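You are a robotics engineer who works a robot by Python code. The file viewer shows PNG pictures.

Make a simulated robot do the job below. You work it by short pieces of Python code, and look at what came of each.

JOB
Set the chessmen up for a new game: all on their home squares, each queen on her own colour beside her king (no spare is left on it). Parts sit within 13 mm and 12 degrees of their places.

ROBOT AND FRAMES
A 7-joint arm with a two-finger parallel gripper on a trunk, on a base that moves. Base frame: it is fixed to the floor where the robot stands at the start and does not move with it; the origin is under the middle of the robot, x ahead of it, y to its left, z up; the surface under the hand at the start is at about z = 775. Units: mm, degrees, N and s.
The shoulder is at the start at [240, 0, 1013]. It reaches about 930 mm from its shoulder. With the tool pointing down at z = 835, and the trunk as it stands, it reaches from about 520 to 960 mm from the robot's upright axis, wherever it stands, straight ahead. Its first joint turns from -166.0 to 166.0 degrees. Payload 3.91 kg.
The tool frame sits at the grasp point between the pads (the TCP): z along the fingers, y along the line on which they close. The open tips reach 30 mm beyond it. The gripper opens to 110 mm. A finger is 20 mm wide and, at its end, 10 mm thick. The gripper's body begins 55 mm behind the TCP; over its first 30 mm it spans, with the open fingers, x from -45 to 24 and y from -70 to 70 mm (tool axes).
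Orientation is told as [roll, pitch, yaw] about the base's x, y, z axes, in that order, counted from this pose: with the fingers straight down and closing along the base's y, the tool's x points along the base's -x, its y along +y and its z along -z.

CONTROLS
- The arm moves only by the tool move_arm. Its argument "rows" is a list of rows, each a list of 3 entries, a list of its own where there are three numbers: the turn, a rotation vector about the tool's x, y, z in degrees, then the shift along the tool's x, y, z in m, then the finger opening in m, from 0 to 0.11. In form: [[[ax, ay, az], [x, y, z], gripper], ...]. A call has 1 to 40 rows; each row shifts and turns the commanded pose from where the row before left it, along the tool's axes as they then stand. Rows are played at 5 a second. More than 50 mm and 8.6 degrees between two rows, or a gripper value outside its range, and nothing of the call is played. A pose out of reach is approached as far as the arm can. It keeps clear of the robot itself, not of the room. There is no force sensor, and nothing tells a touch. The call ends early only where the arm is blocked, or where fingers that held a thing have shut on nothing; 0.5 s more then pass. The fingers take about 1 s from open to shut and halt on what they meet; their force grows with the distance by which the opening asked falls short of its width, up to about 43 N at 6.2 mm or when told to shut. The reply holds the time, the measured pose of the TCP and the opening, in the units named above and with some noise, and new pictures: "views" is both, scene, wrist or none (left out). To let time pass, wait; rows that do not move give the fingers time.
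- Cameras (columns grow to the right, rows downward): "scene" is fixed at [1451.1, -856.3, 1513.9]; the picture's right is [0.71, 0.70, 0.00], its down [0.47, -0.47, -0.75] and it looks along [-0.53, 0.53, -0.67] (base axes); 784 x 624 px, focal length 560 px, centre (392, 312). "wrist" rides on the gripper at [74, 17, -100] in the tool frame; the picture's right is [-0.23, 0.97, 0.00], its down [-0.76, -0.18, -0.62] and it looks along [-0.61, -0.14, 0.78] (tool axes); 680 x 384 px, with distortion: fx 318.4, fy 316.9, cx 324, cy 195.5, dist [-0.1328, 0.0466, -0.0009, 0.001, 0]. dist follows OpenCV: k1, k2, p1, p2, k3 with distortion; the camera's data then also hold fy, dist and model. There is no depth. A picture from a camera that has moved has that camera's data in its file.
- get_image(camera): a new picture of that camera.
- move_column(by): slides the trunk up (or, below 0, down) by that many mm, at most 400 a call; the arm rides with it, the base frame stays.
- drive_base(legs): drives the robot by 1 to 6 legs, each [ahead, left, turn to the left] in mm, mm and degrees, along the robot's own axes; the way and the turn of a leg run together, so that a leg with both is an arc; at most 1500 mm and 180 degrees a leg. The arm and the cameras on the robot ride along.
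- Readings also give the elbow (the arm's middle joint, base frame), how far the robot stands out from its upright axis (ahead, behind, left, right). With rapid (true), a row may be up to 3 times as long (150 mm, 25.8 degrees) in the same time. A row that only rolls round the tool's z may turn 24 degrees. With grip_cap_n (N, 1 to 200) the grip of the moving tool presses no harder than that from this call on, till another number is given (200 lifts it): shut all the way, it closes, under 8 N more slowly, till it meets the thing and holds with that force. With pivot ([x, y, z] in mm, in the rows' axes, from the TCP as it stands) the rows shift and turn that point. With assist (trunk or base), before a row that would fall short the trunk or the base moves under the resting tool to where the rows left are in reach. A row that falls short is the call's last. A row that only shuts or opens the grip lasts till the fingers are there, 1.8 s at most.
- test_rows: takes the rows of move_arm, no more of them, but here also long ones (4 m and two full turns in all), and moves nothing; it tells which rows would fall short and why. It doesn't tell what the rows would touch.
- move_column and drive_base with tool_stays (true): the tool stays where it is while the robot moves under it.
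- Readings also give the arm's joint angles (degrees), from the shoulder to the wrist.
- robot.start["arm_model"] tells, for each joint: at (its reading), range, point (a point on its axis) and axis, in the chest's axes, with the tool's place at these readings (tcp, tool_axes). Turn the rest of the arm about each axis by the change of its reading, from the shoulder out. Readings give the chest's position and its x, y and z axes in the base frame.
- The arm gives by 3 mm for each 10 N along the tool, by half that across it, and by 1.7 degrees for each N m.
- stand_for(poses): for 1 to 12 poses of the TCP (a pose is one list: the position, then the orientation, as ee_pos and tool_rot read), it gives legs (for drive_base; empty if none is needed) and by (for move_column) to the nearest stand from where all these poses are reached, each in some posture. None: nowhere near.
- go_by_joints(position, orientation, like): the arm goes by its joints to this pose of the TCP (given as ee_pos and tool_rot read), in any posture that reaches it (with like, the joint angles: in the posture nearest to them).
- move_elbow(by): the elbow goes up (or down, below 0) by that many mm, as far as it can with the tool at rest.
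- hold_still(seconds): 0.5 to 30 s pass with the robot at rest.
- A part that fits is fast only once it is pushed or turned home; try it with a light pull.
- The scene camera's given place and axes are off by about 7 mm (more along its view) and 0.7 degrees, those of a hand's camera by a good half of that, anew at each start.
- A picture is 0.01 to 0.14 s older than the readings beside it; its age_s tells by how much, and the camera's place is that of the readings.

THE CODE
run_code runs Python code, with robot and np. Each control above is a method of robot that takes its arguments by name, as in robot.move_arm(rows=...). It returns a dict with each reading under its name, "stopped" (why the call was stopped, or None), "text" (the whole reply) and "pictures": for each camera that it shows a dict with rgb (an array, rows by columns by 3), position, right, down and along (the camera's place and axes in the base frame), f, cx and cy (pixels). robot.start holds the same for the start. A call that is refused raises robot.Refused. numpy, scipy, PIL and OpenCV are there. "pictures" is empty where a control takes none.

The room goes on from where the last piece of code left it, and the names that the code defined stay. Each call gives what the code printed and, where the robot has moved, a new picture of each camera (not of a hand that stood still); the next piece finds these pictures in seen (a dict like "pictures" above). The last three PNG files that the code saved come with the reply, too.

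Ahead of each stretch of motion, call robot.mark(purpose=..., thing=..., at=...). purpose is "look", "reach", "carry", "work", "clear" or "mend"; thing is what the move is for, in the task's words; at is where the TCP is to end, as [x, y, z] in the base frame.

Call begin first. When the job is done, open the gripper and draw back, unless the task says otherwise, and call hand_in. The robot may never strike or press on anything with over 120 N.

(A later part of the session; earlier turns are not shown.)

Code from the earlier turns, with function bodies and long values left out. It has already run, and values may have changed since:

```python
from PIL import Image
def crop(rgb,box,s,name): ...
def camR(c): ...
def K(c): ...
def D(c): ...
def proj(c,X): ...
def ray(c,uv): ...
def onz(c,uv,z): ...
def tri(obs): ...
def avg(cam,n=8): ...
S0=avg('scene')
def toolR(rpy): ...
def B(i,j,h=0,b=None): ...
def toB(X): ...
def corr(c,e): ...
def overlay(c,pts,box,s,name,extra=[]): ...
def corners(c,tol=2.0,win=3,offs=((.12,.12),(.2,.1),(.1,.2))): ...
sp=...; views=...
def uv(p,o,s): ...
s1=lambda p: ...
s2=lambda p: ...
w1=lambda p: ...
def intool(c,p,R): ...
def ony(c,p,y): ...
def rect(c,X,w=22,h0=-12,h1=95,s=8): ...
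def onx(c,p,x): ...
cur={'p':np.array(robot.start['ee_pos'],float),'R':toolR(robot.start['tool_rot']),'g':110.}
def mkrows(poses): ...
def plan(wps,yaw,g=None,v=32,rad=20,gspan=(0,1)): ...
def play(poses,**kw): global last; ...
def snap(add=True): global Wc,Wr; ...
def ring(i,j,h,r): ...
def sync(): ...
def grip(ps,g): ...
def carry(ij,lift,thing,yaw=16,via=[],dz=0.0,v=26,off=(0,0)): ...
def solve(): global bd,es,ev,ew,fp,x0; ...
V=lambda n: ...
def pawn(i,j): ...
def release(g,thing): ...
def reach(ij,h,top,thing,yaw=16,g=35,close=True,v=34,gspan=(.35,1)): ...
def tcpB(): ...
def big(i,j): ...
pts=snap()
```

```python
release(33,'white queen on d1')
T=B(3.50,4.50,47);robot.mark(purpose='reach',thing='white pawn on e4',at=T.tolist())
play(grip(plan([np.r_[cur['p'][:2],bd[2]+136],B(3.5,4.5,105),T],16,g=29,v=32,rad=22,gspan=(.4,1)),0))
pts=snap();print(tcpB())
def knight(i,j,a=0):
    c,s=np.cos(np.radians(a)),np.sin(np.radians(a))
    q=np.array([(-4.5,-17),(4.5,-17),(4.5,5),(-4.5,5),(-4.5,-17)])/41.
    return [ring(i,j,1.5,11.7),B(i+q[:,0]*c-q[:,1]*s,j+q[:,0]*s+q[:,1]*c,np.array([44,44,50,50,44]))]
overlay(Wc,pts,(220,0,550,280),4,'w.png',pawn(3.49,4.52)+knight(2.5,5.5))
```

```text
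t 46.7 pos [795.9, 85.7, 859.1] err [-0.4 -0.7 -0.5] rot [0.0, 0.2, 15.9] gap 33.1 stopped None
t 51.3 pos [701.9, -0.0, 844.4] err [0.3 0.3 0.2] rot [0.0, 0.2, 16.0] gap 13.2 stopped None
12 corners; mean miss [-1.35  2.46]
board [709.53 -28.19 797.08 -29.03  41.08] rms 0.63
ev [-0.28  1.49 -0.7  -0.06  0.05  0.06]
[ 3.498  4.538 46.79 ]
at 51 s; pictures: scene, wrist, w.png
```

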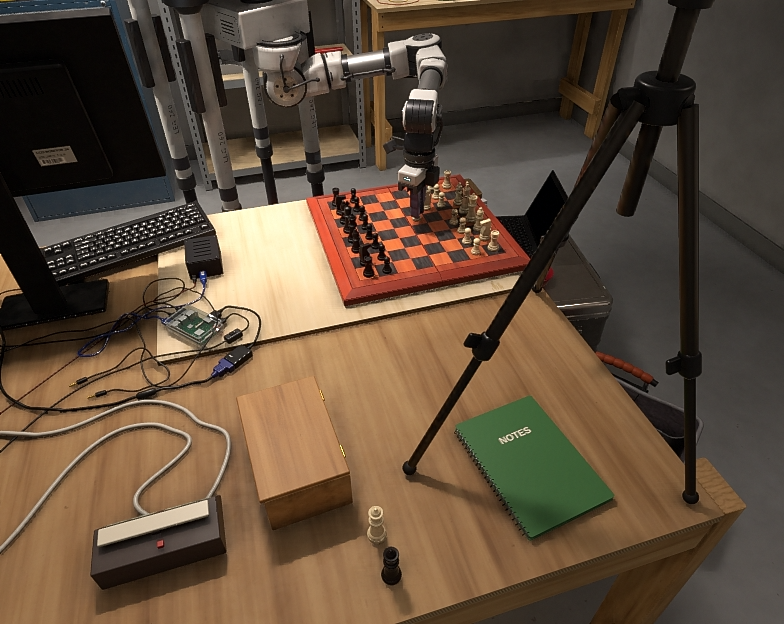

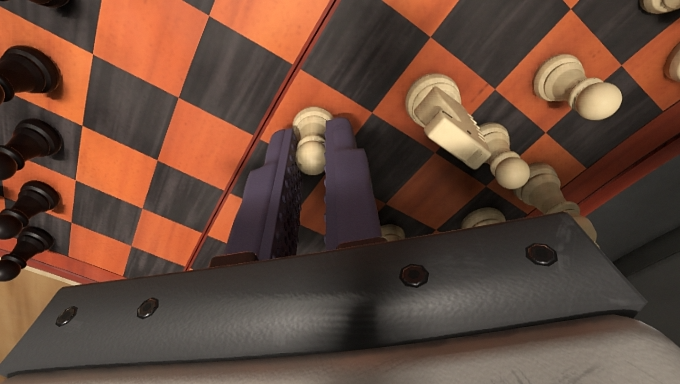

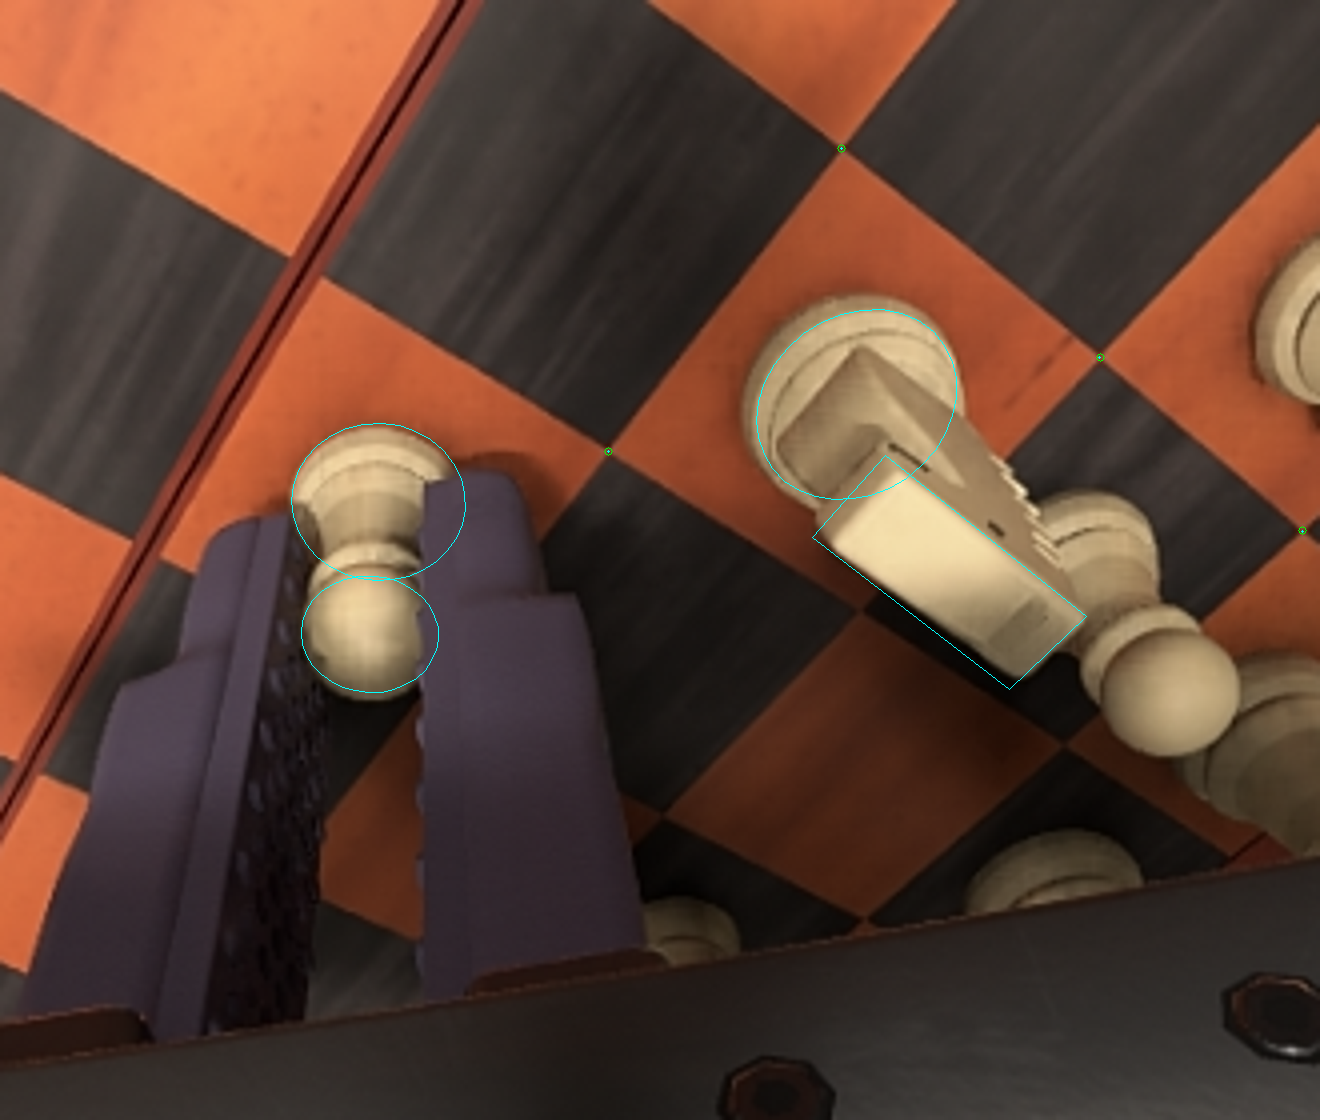

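```python
carry((3.5,6.465),18,'white pawn to e2',v=20)
pts=snap();print(tcpB())
overlay(Wc,pts,(170,0,500,280),4,'w.png',pawn(3.5,6.5)+knight(2.48,5.49))
```

```text
t 53.4 pos [741.0, 70.9, 845.0] err [0.3 0.6 0.8] rot [0.0, 0.2, 16.0] gap 13.2 stopped None
9 corners; mean miss [1.39 1.42]
board [709.43 -28.23 797.18 -29.    41.06] rms 0.63
ev [ 0.23  0.43  1.3   0.02 -0.04 -0.06]
[ 3.495  6.507 46.761]
at 53 s; pictures: scene, wrist, w.png
```

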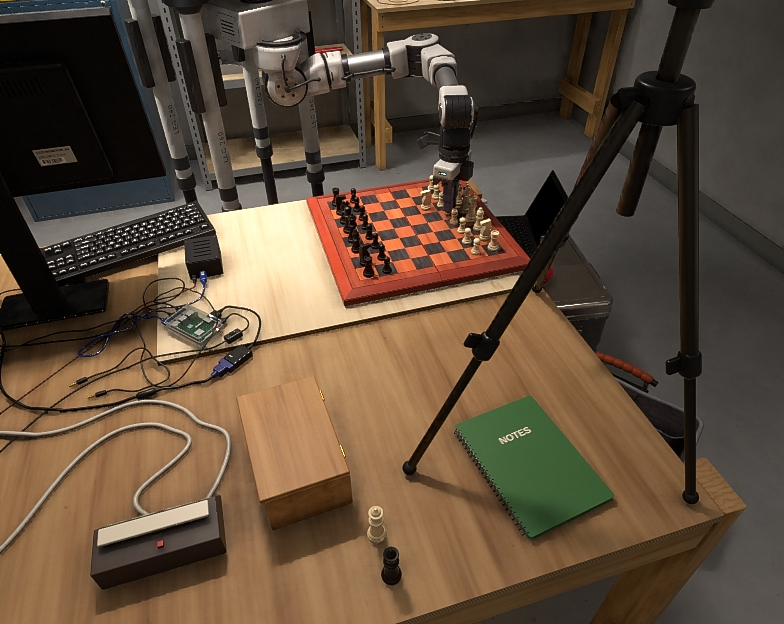

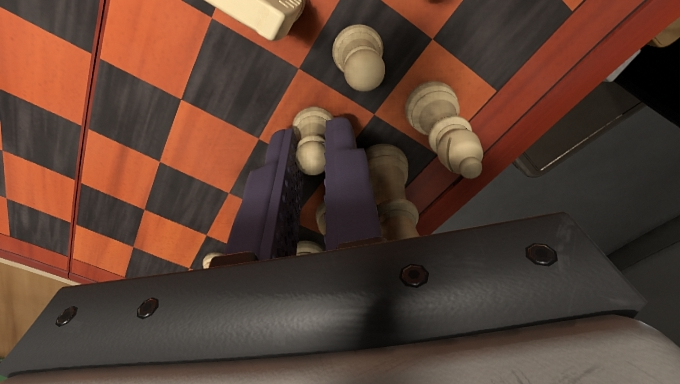

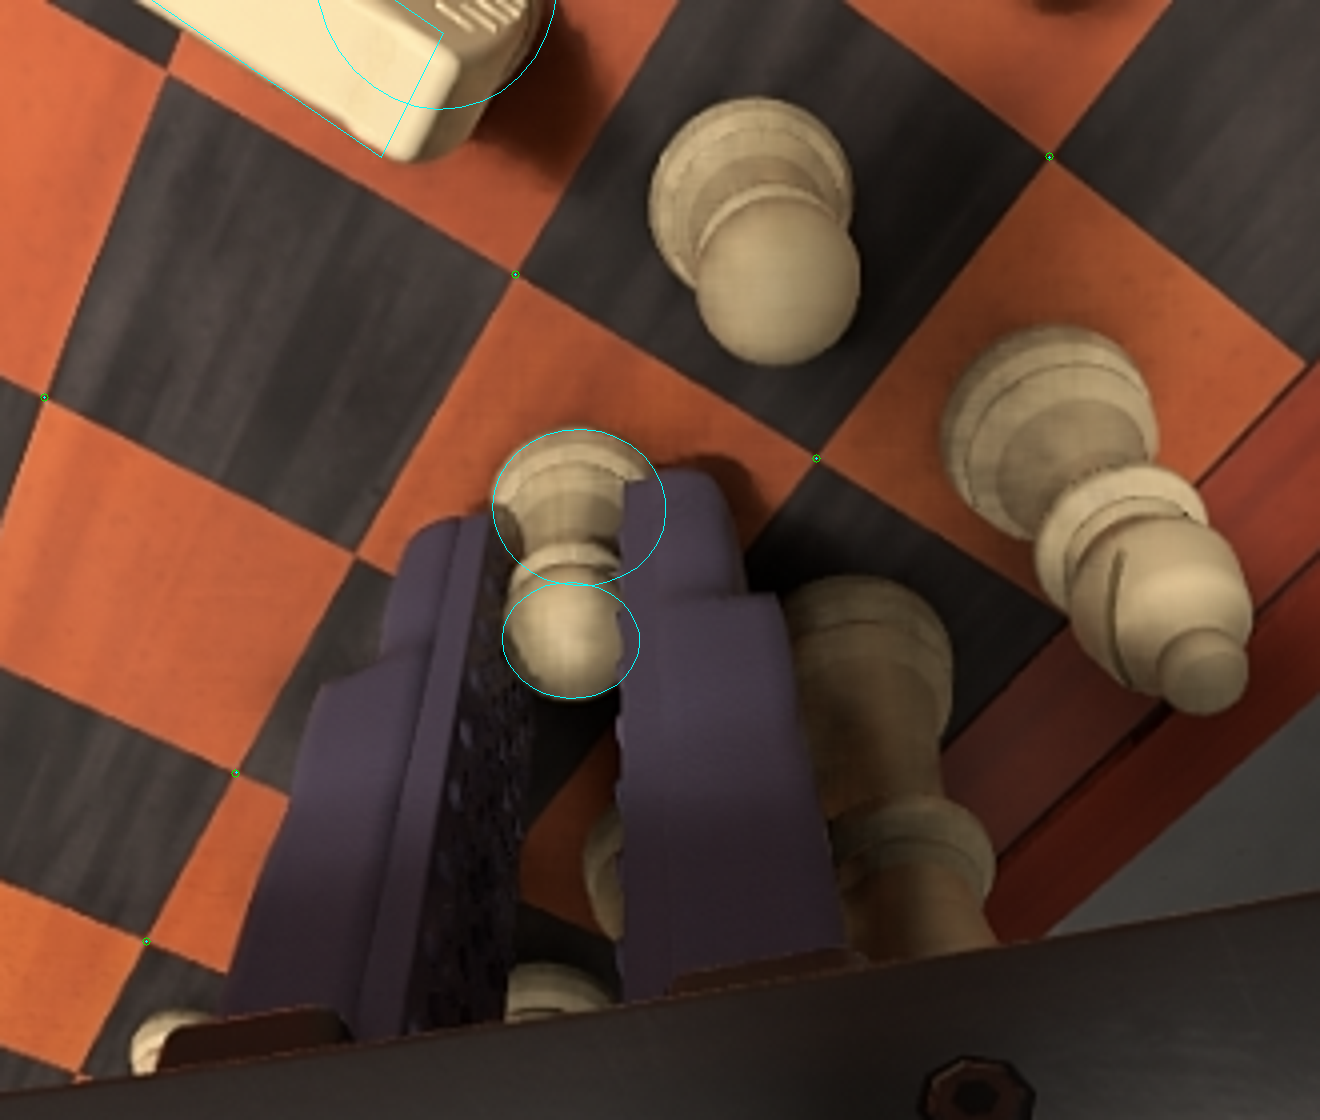

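```python
T=B(2.485,5.44,55)
ps=plan([np.r_[cur['p'][:2],bd[2]+122],B(2.485,5.44,122),T],16,g=27,v=18,rad=24)
hs=[p[0][2]-bd[2] for p in ps];idx=[k for k,h in enumerate(hs) if h>90];print(np.round(hs),idx)
k0=idx[0];m=max(6,len(idx))
ps=[(p,toolR([0,0,16+45*np.clip((k-k0+1)/m,0,1)]),g) for k,(p,R,g) in enumerate(ps)]
assert hs[k0+m-1]>80
tr=robot.test_rows(rows=mkrows(ps))['text'];print(tr);assert 'every row' in tr
release(27,'white pawn on e2')
robot.mark(purpose='reach',thing='white knight on f3',at=T.tolist())
play(grip(ps,0))
pts=snap();print(tcpB())
overlay(Wc,pts,(170,0,500,280),4,'w.png',pawn(3.5,6.5)+knight(2.48,5.49))
```

```text
[ 49.  55.  64.  76.  90. 105. 118. 122. 121. 112.  97.  84.  72.  63.
  57.  55.] [5, 6, 7, 8, 9, 10]
every row is in reach
t 54.2 pos [740.9, 71.0, 845.0] err [0.2 0.7 0.8] rot [0.0, 0.2, 16.0] gap 26.9 stopped None
t 59.2 pos [684.2, 53.2, 852.8] err [ 0.5 -0.4  0.6] rot [-0.1, 0.1, 60.8] gap 11.1 stopped None
11 corners; mean miss [-1.66  0.03]
board [709.14 -28.25 797.62 -28.99  41.06] rms 0.64
ev [-1.23 -0.05  0.49 -0.02 -0.09  0.09]
[ 2.48   5.464 53.774]
at 59 s; pictures: scene, wrist, w.png
```

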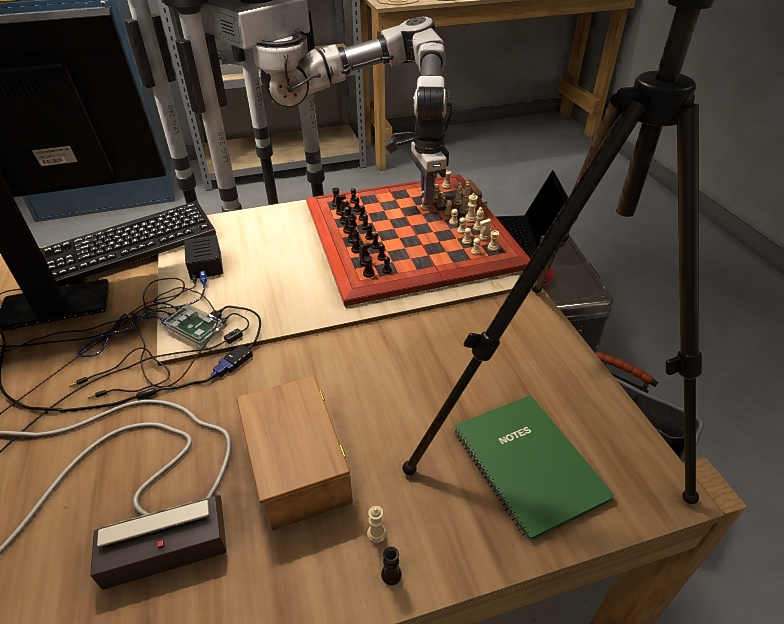

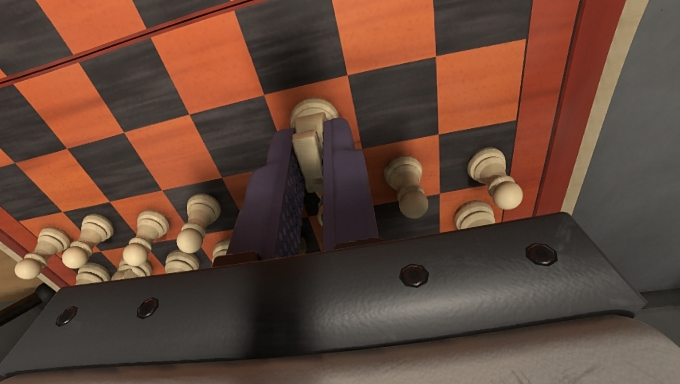

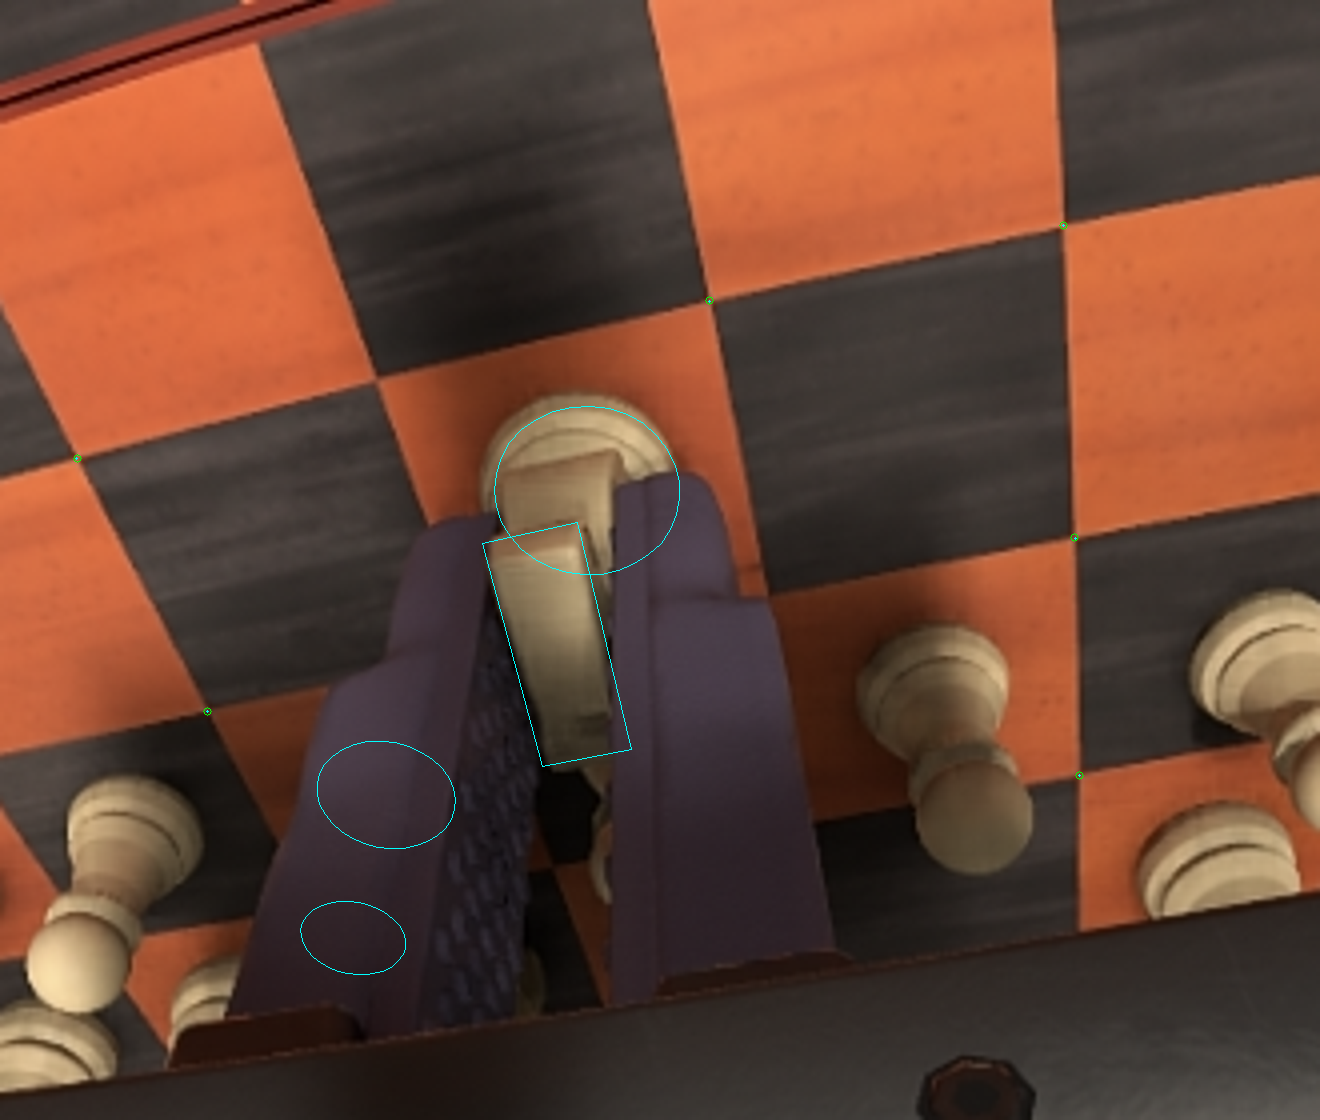

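```python
c0=toB(cur['p'])[0];print(c0)
carry((c0[0]-0.985,c0[1]+2.015),62,'white knight to g1',yaw=61,v=24)
pts=snap();print(tcpB())
overlay(Wc,pts,(170,0,500,280),4,'w.png',knight(1.5,7.5))
```

```text
[ 2.49099523  5.44418885 54.56340301]
t 62.1 pos [687.8, 146.8, 853.1] err [-0.6  1.2  0.9] rot [-0.2, -0.1, 60.6] gap 11.0 stopped None
6 corners; mean miss [-1.15  0.59]
board [708.98 -28.28 797.84 -28.98  41.06] rms 0.63
ev [-0.68  0.17  0.15 -0.01 -0.06  0.02]
[ 1.498  7.498 53.416]
at 62 s; pictures: scene, wrist, w.png
```

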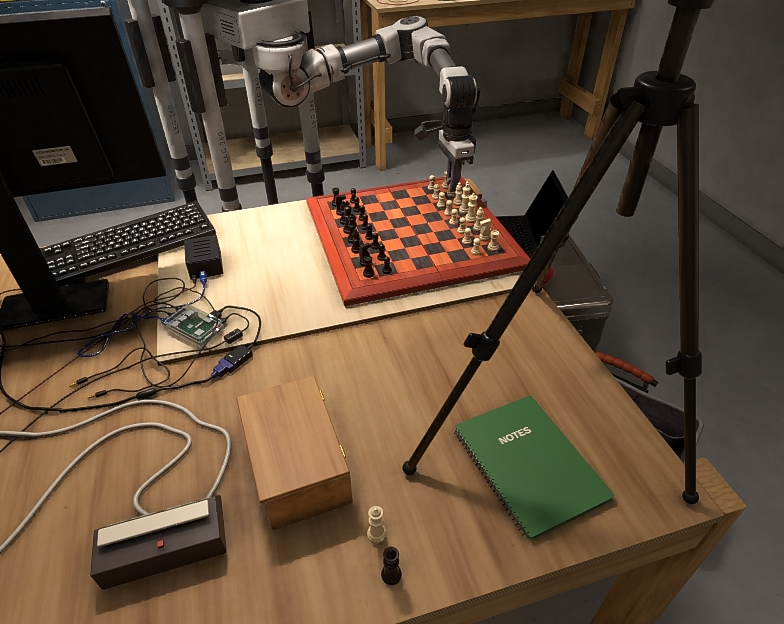

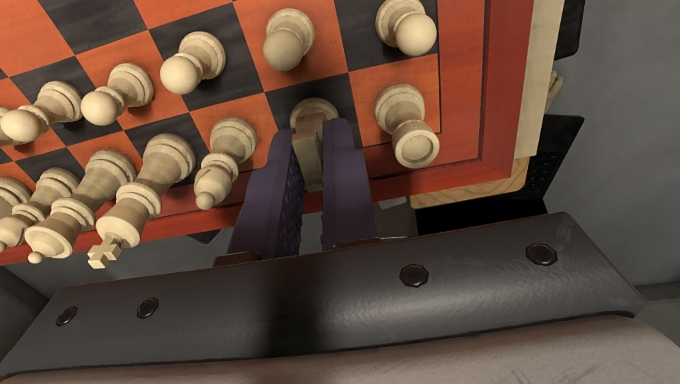

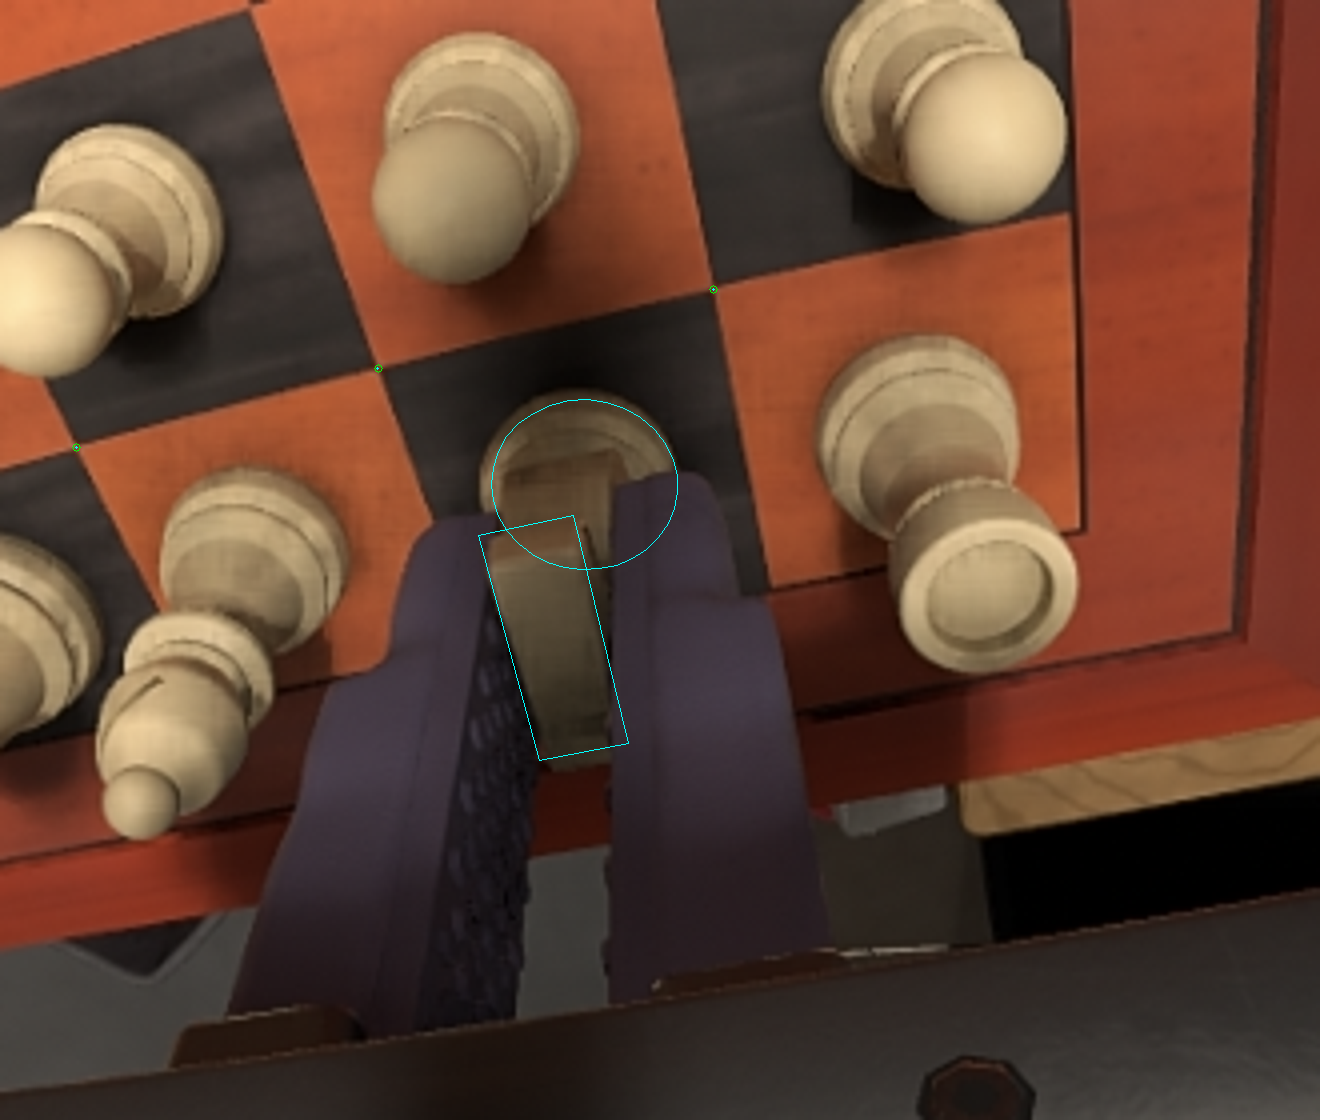

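```python
T=np.array([575,0,1090.])
g0=cur['g'];cur['g']=24
ps=plan([np.r_[cur['p'][:2],bd[2]+160],T],5,g=110,v=36,rad=40,gspan=(.4,1))
k0=[k for k,p in enumerate(ps) if p[0][2]-bd[2]>115][0];m=len(ps)-k0
w=np.sin(np.pi*(np.arange(m)+1)/(m+1));w=np.cumsum(w)/w.sum()
ps=[(p,toolR([0,0,61-51*(w[k-k0] if k>=k0 else 0)]),g) for k,(p,R,g) in enumerate(ps)]
print([(round(p[2]-bd[2]),g) for p,R,g in ps],np.diff(w).max()*51)
tr=robot.test_rows(rows=mkrows(ps))['text'];print(tr);assert 'every row' in tr and np.diff(w).max()*51<8.5
release(24,'white knight on g1')
robot.mark(purpose='clear',thing='chessboard',at=T.tolist())
play(ps)
Wr=avg('wrist');pts=corners(corr(Wr,ew),tol=4,win=4);views.append(('w',Wr,pts));solve();Wc=V(len(views)-1)
S1=corr(avg('scene'),es)
ex=[ring(i+.5,j+.5,1,10.5 if j in(1,6) else 12.5) for i in range(8) for j in(0,1,6,7)]
overlay(S1,sp,(295,155,545,315),6,'s.png',ex);overlay(Wc,{},(150,0,530,260),4,'w.png',ex)
```

```text
[(59, 24), (72, 24), (93, 24), (119, 24), (149, 24), (176, 24), (197, 110), (217, 110), (237, 110), (254, 110), (270, 110), (282, 110), (289, 110), (292, 110)] 6.714277376957187
every row is in reach
t 62.9 pos [687.8, 146.8, 853.1] err [-0.6  1.2  0.9] rot [-0.2, -0.1, 60.6] gap 24.1 stopped None
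t 66.0 pos [575.4, 0.7, 1089.0] err [ 0.4  0.7 -1. ] rot [-0.2, -0.3, 9.7] gap 109.5 stopped None
board [708.91 -28.26 798.07 -28.99  41.02] rms 0.64
at 66 s; pictures: scene, wrist, s.png, w.png
```

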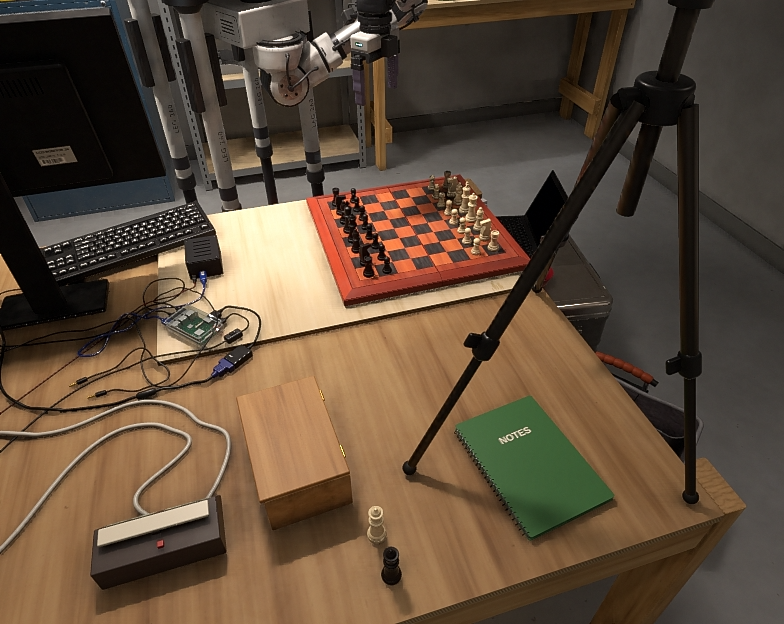

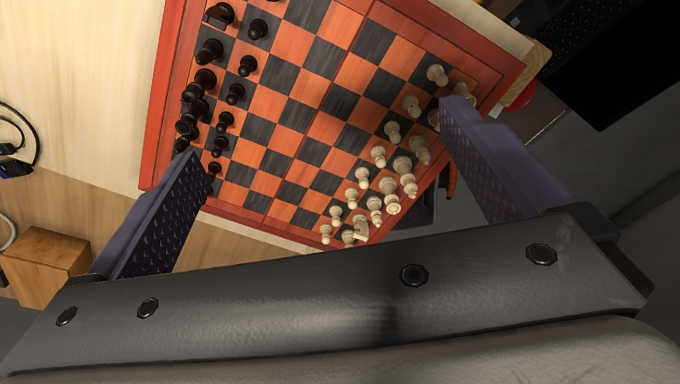

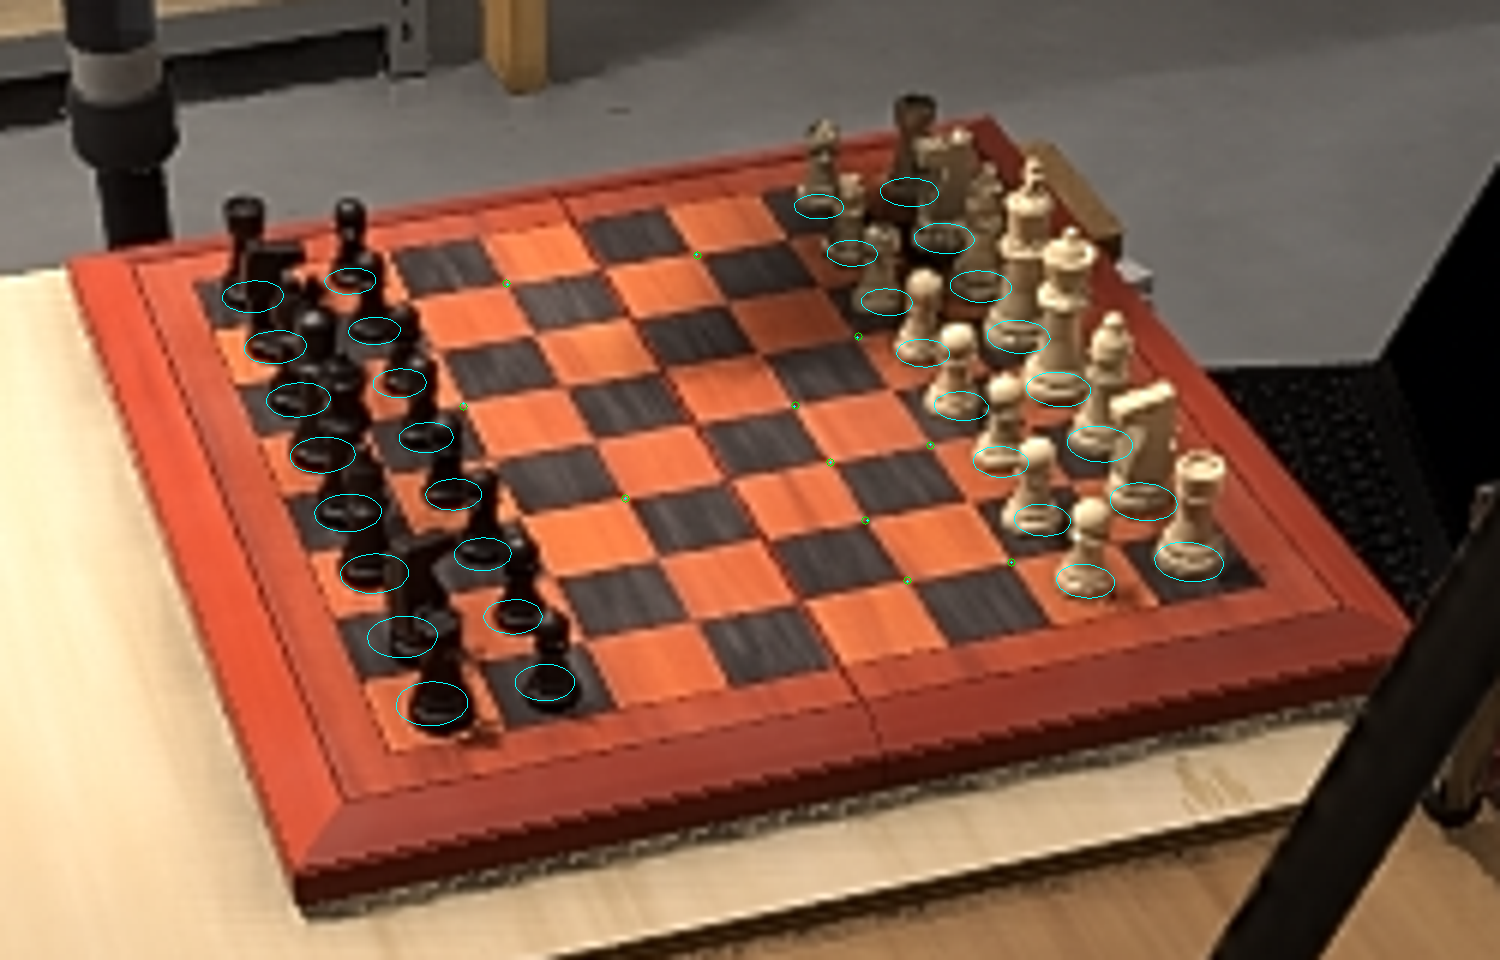

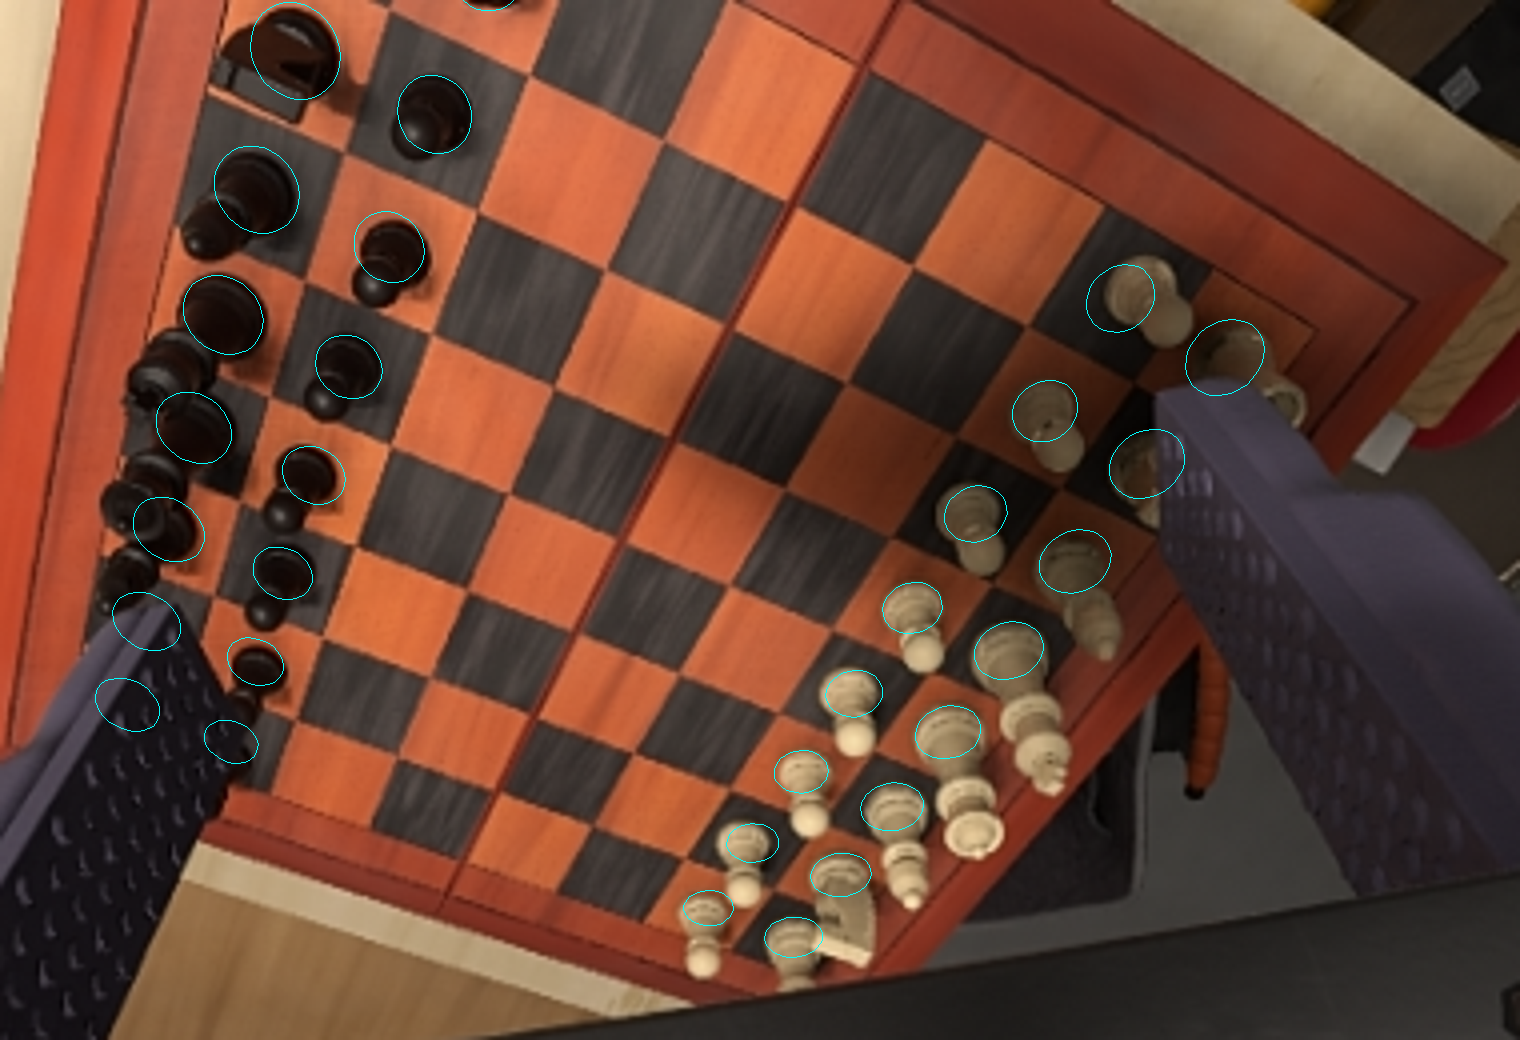

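```python
c=dict(V(1));c['rgb']=(255*(c['rgb']/255.)**.6).astype(np.uint8)
overlay(c,{},(210,0,330,220),5,'w.png',ex)
d=np.abs(S1['rgb'].astype(int)-S0['rgb']).max(2)
Image.fromarray(np.clip(d*3,0,255).astype(np.uint8)).save('d.png')
crop((255*(S1['rgb']/255.)**.7).astype(np.uint8),(410,160,510,265),10,'s.png')
```

```text
at 66 s; pictures: w.png, d.png, s.png
```

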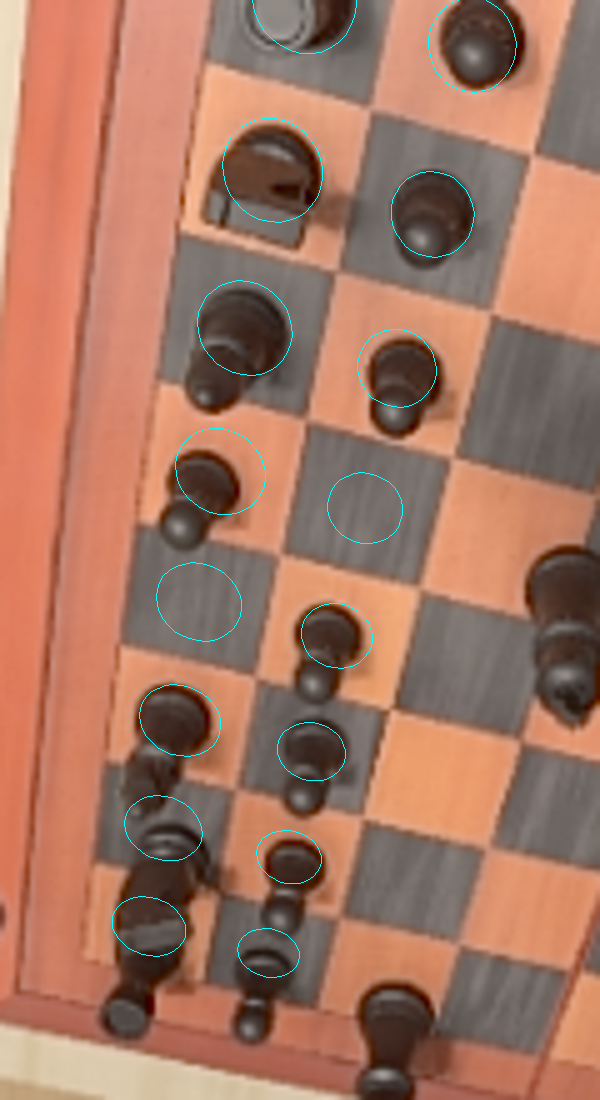

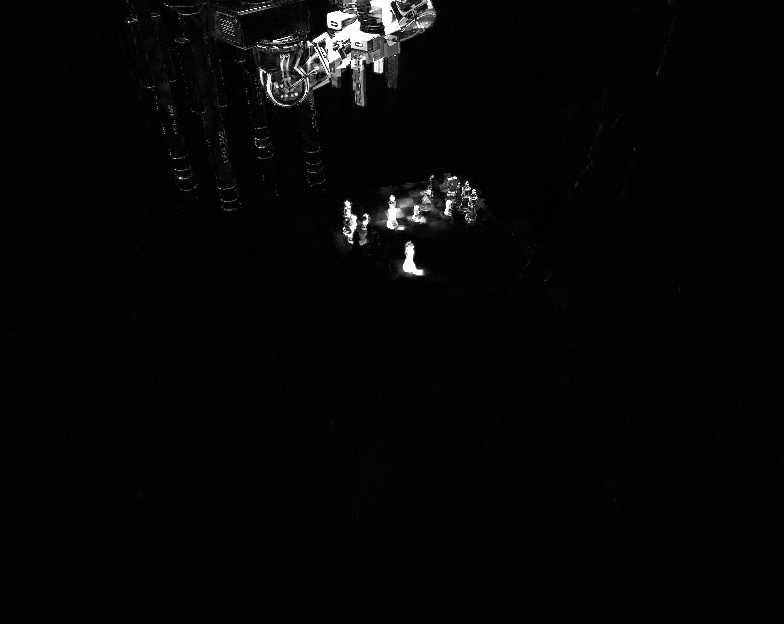

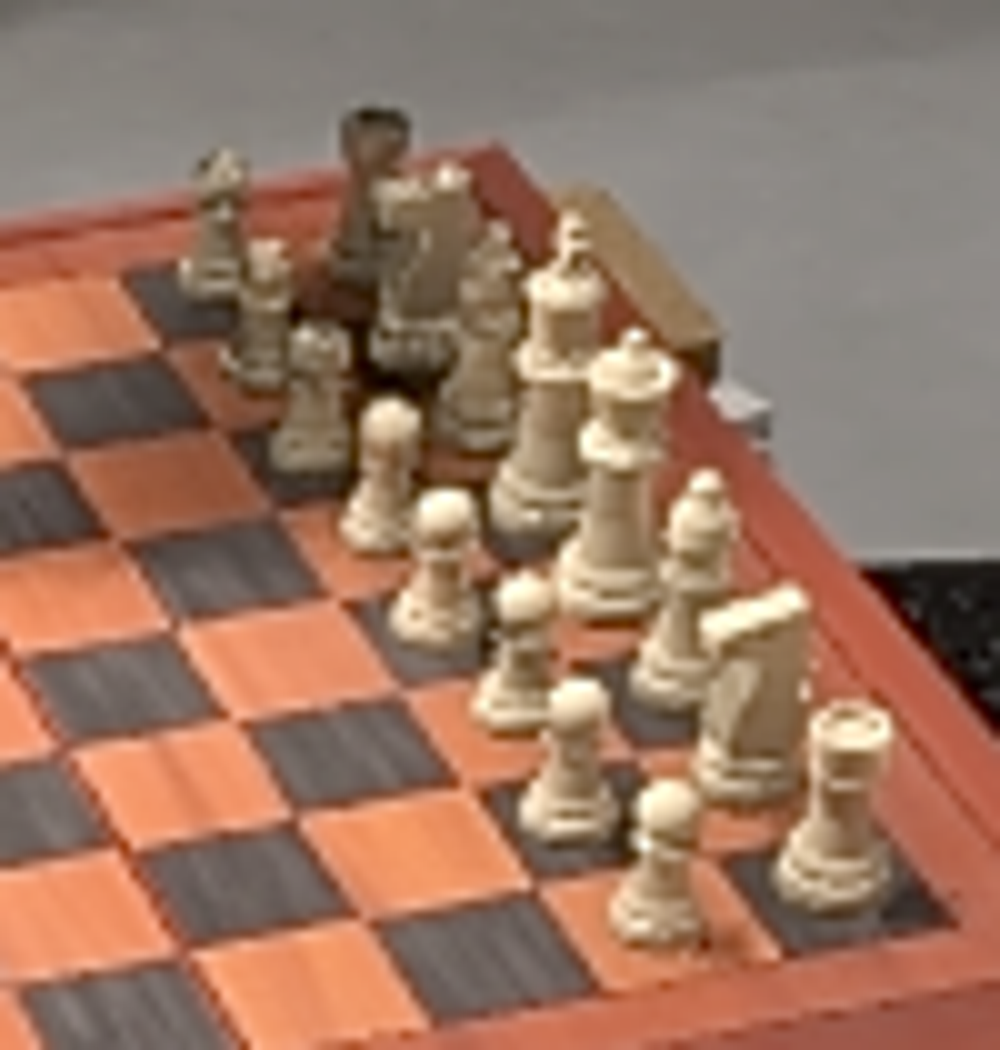

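```python
def gam(c,g=.55):
    c=dict(c);c['rgb']=(255*(c['rgb']/255.)**g).astype(np.uint8);return c
for n in range(len(views)): print(n,proj(V(n),B([6.6,6.6],[.55,.55],np.array([0,48]))).round().tolist())
overlay(gam(V(5)),{},(10,160,170,290),8,'a.png',[ring(6.5,.5,1.5,12.5)])
overlay(gam(V(1)),{},(220,150,280,215),16,'b.png',[ring(6.5,.5,1.5,12.5)])
overlay(gam(V(0)),{},(345,230,395,285),18,'c.png',[ring(6.5,.5,1.5,12.5)])
```

```text
0 [[363.0, 262.0], [362.0, 243.0]]
1 [[243.0, 167.0], [237.0, 185.0]]
2 [[249.0, 211.0], [238.0, 254.0]]
3 [[233.0, 264.0], [216.0, 326.0]]
4 [[171.0, 245.0], [142.0, 306.0]]
5 [[92.0, 186.0], [44.0, 238.0]]
6 [[230.0, 251.0], [214.0, 306.0]]
7 [[191.0, -94.0], [122.0, -124.0]]
8 [[250.0, 217.0], [235.0, 274.0]]
9 [[-813.0, -83.0], [-3501.0, -375.0]]
10 [[-284.0, 64.0], [-969.0, 57.0]]
11 [[-1563.0, -477.0], [-9946.0, -2407.0]]
12 [[-871.0, -101.0], [-3875.0, -444.0]]
13 [[-282.0, 65.0], [-964.0, 58.0]]
14 [[-1437.0, -430.0], [-8846.0, -2117.0]]
15 [[-36.0, 165.0], [-173.0, 224.0]]
16 [[-438.0, 56.0], [-1798.0, 34.0]]
17 [[-15425.0, -11580.0], [-1241592.0, -754243.0]]
18 [[-33346039.0, -26370300.0], [17024486.0, 11590868.0]]
19 [[187.0, 157.0], [175.0, 176.0]]
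at 66 s; pictures: a.png, b.png, c.png
```

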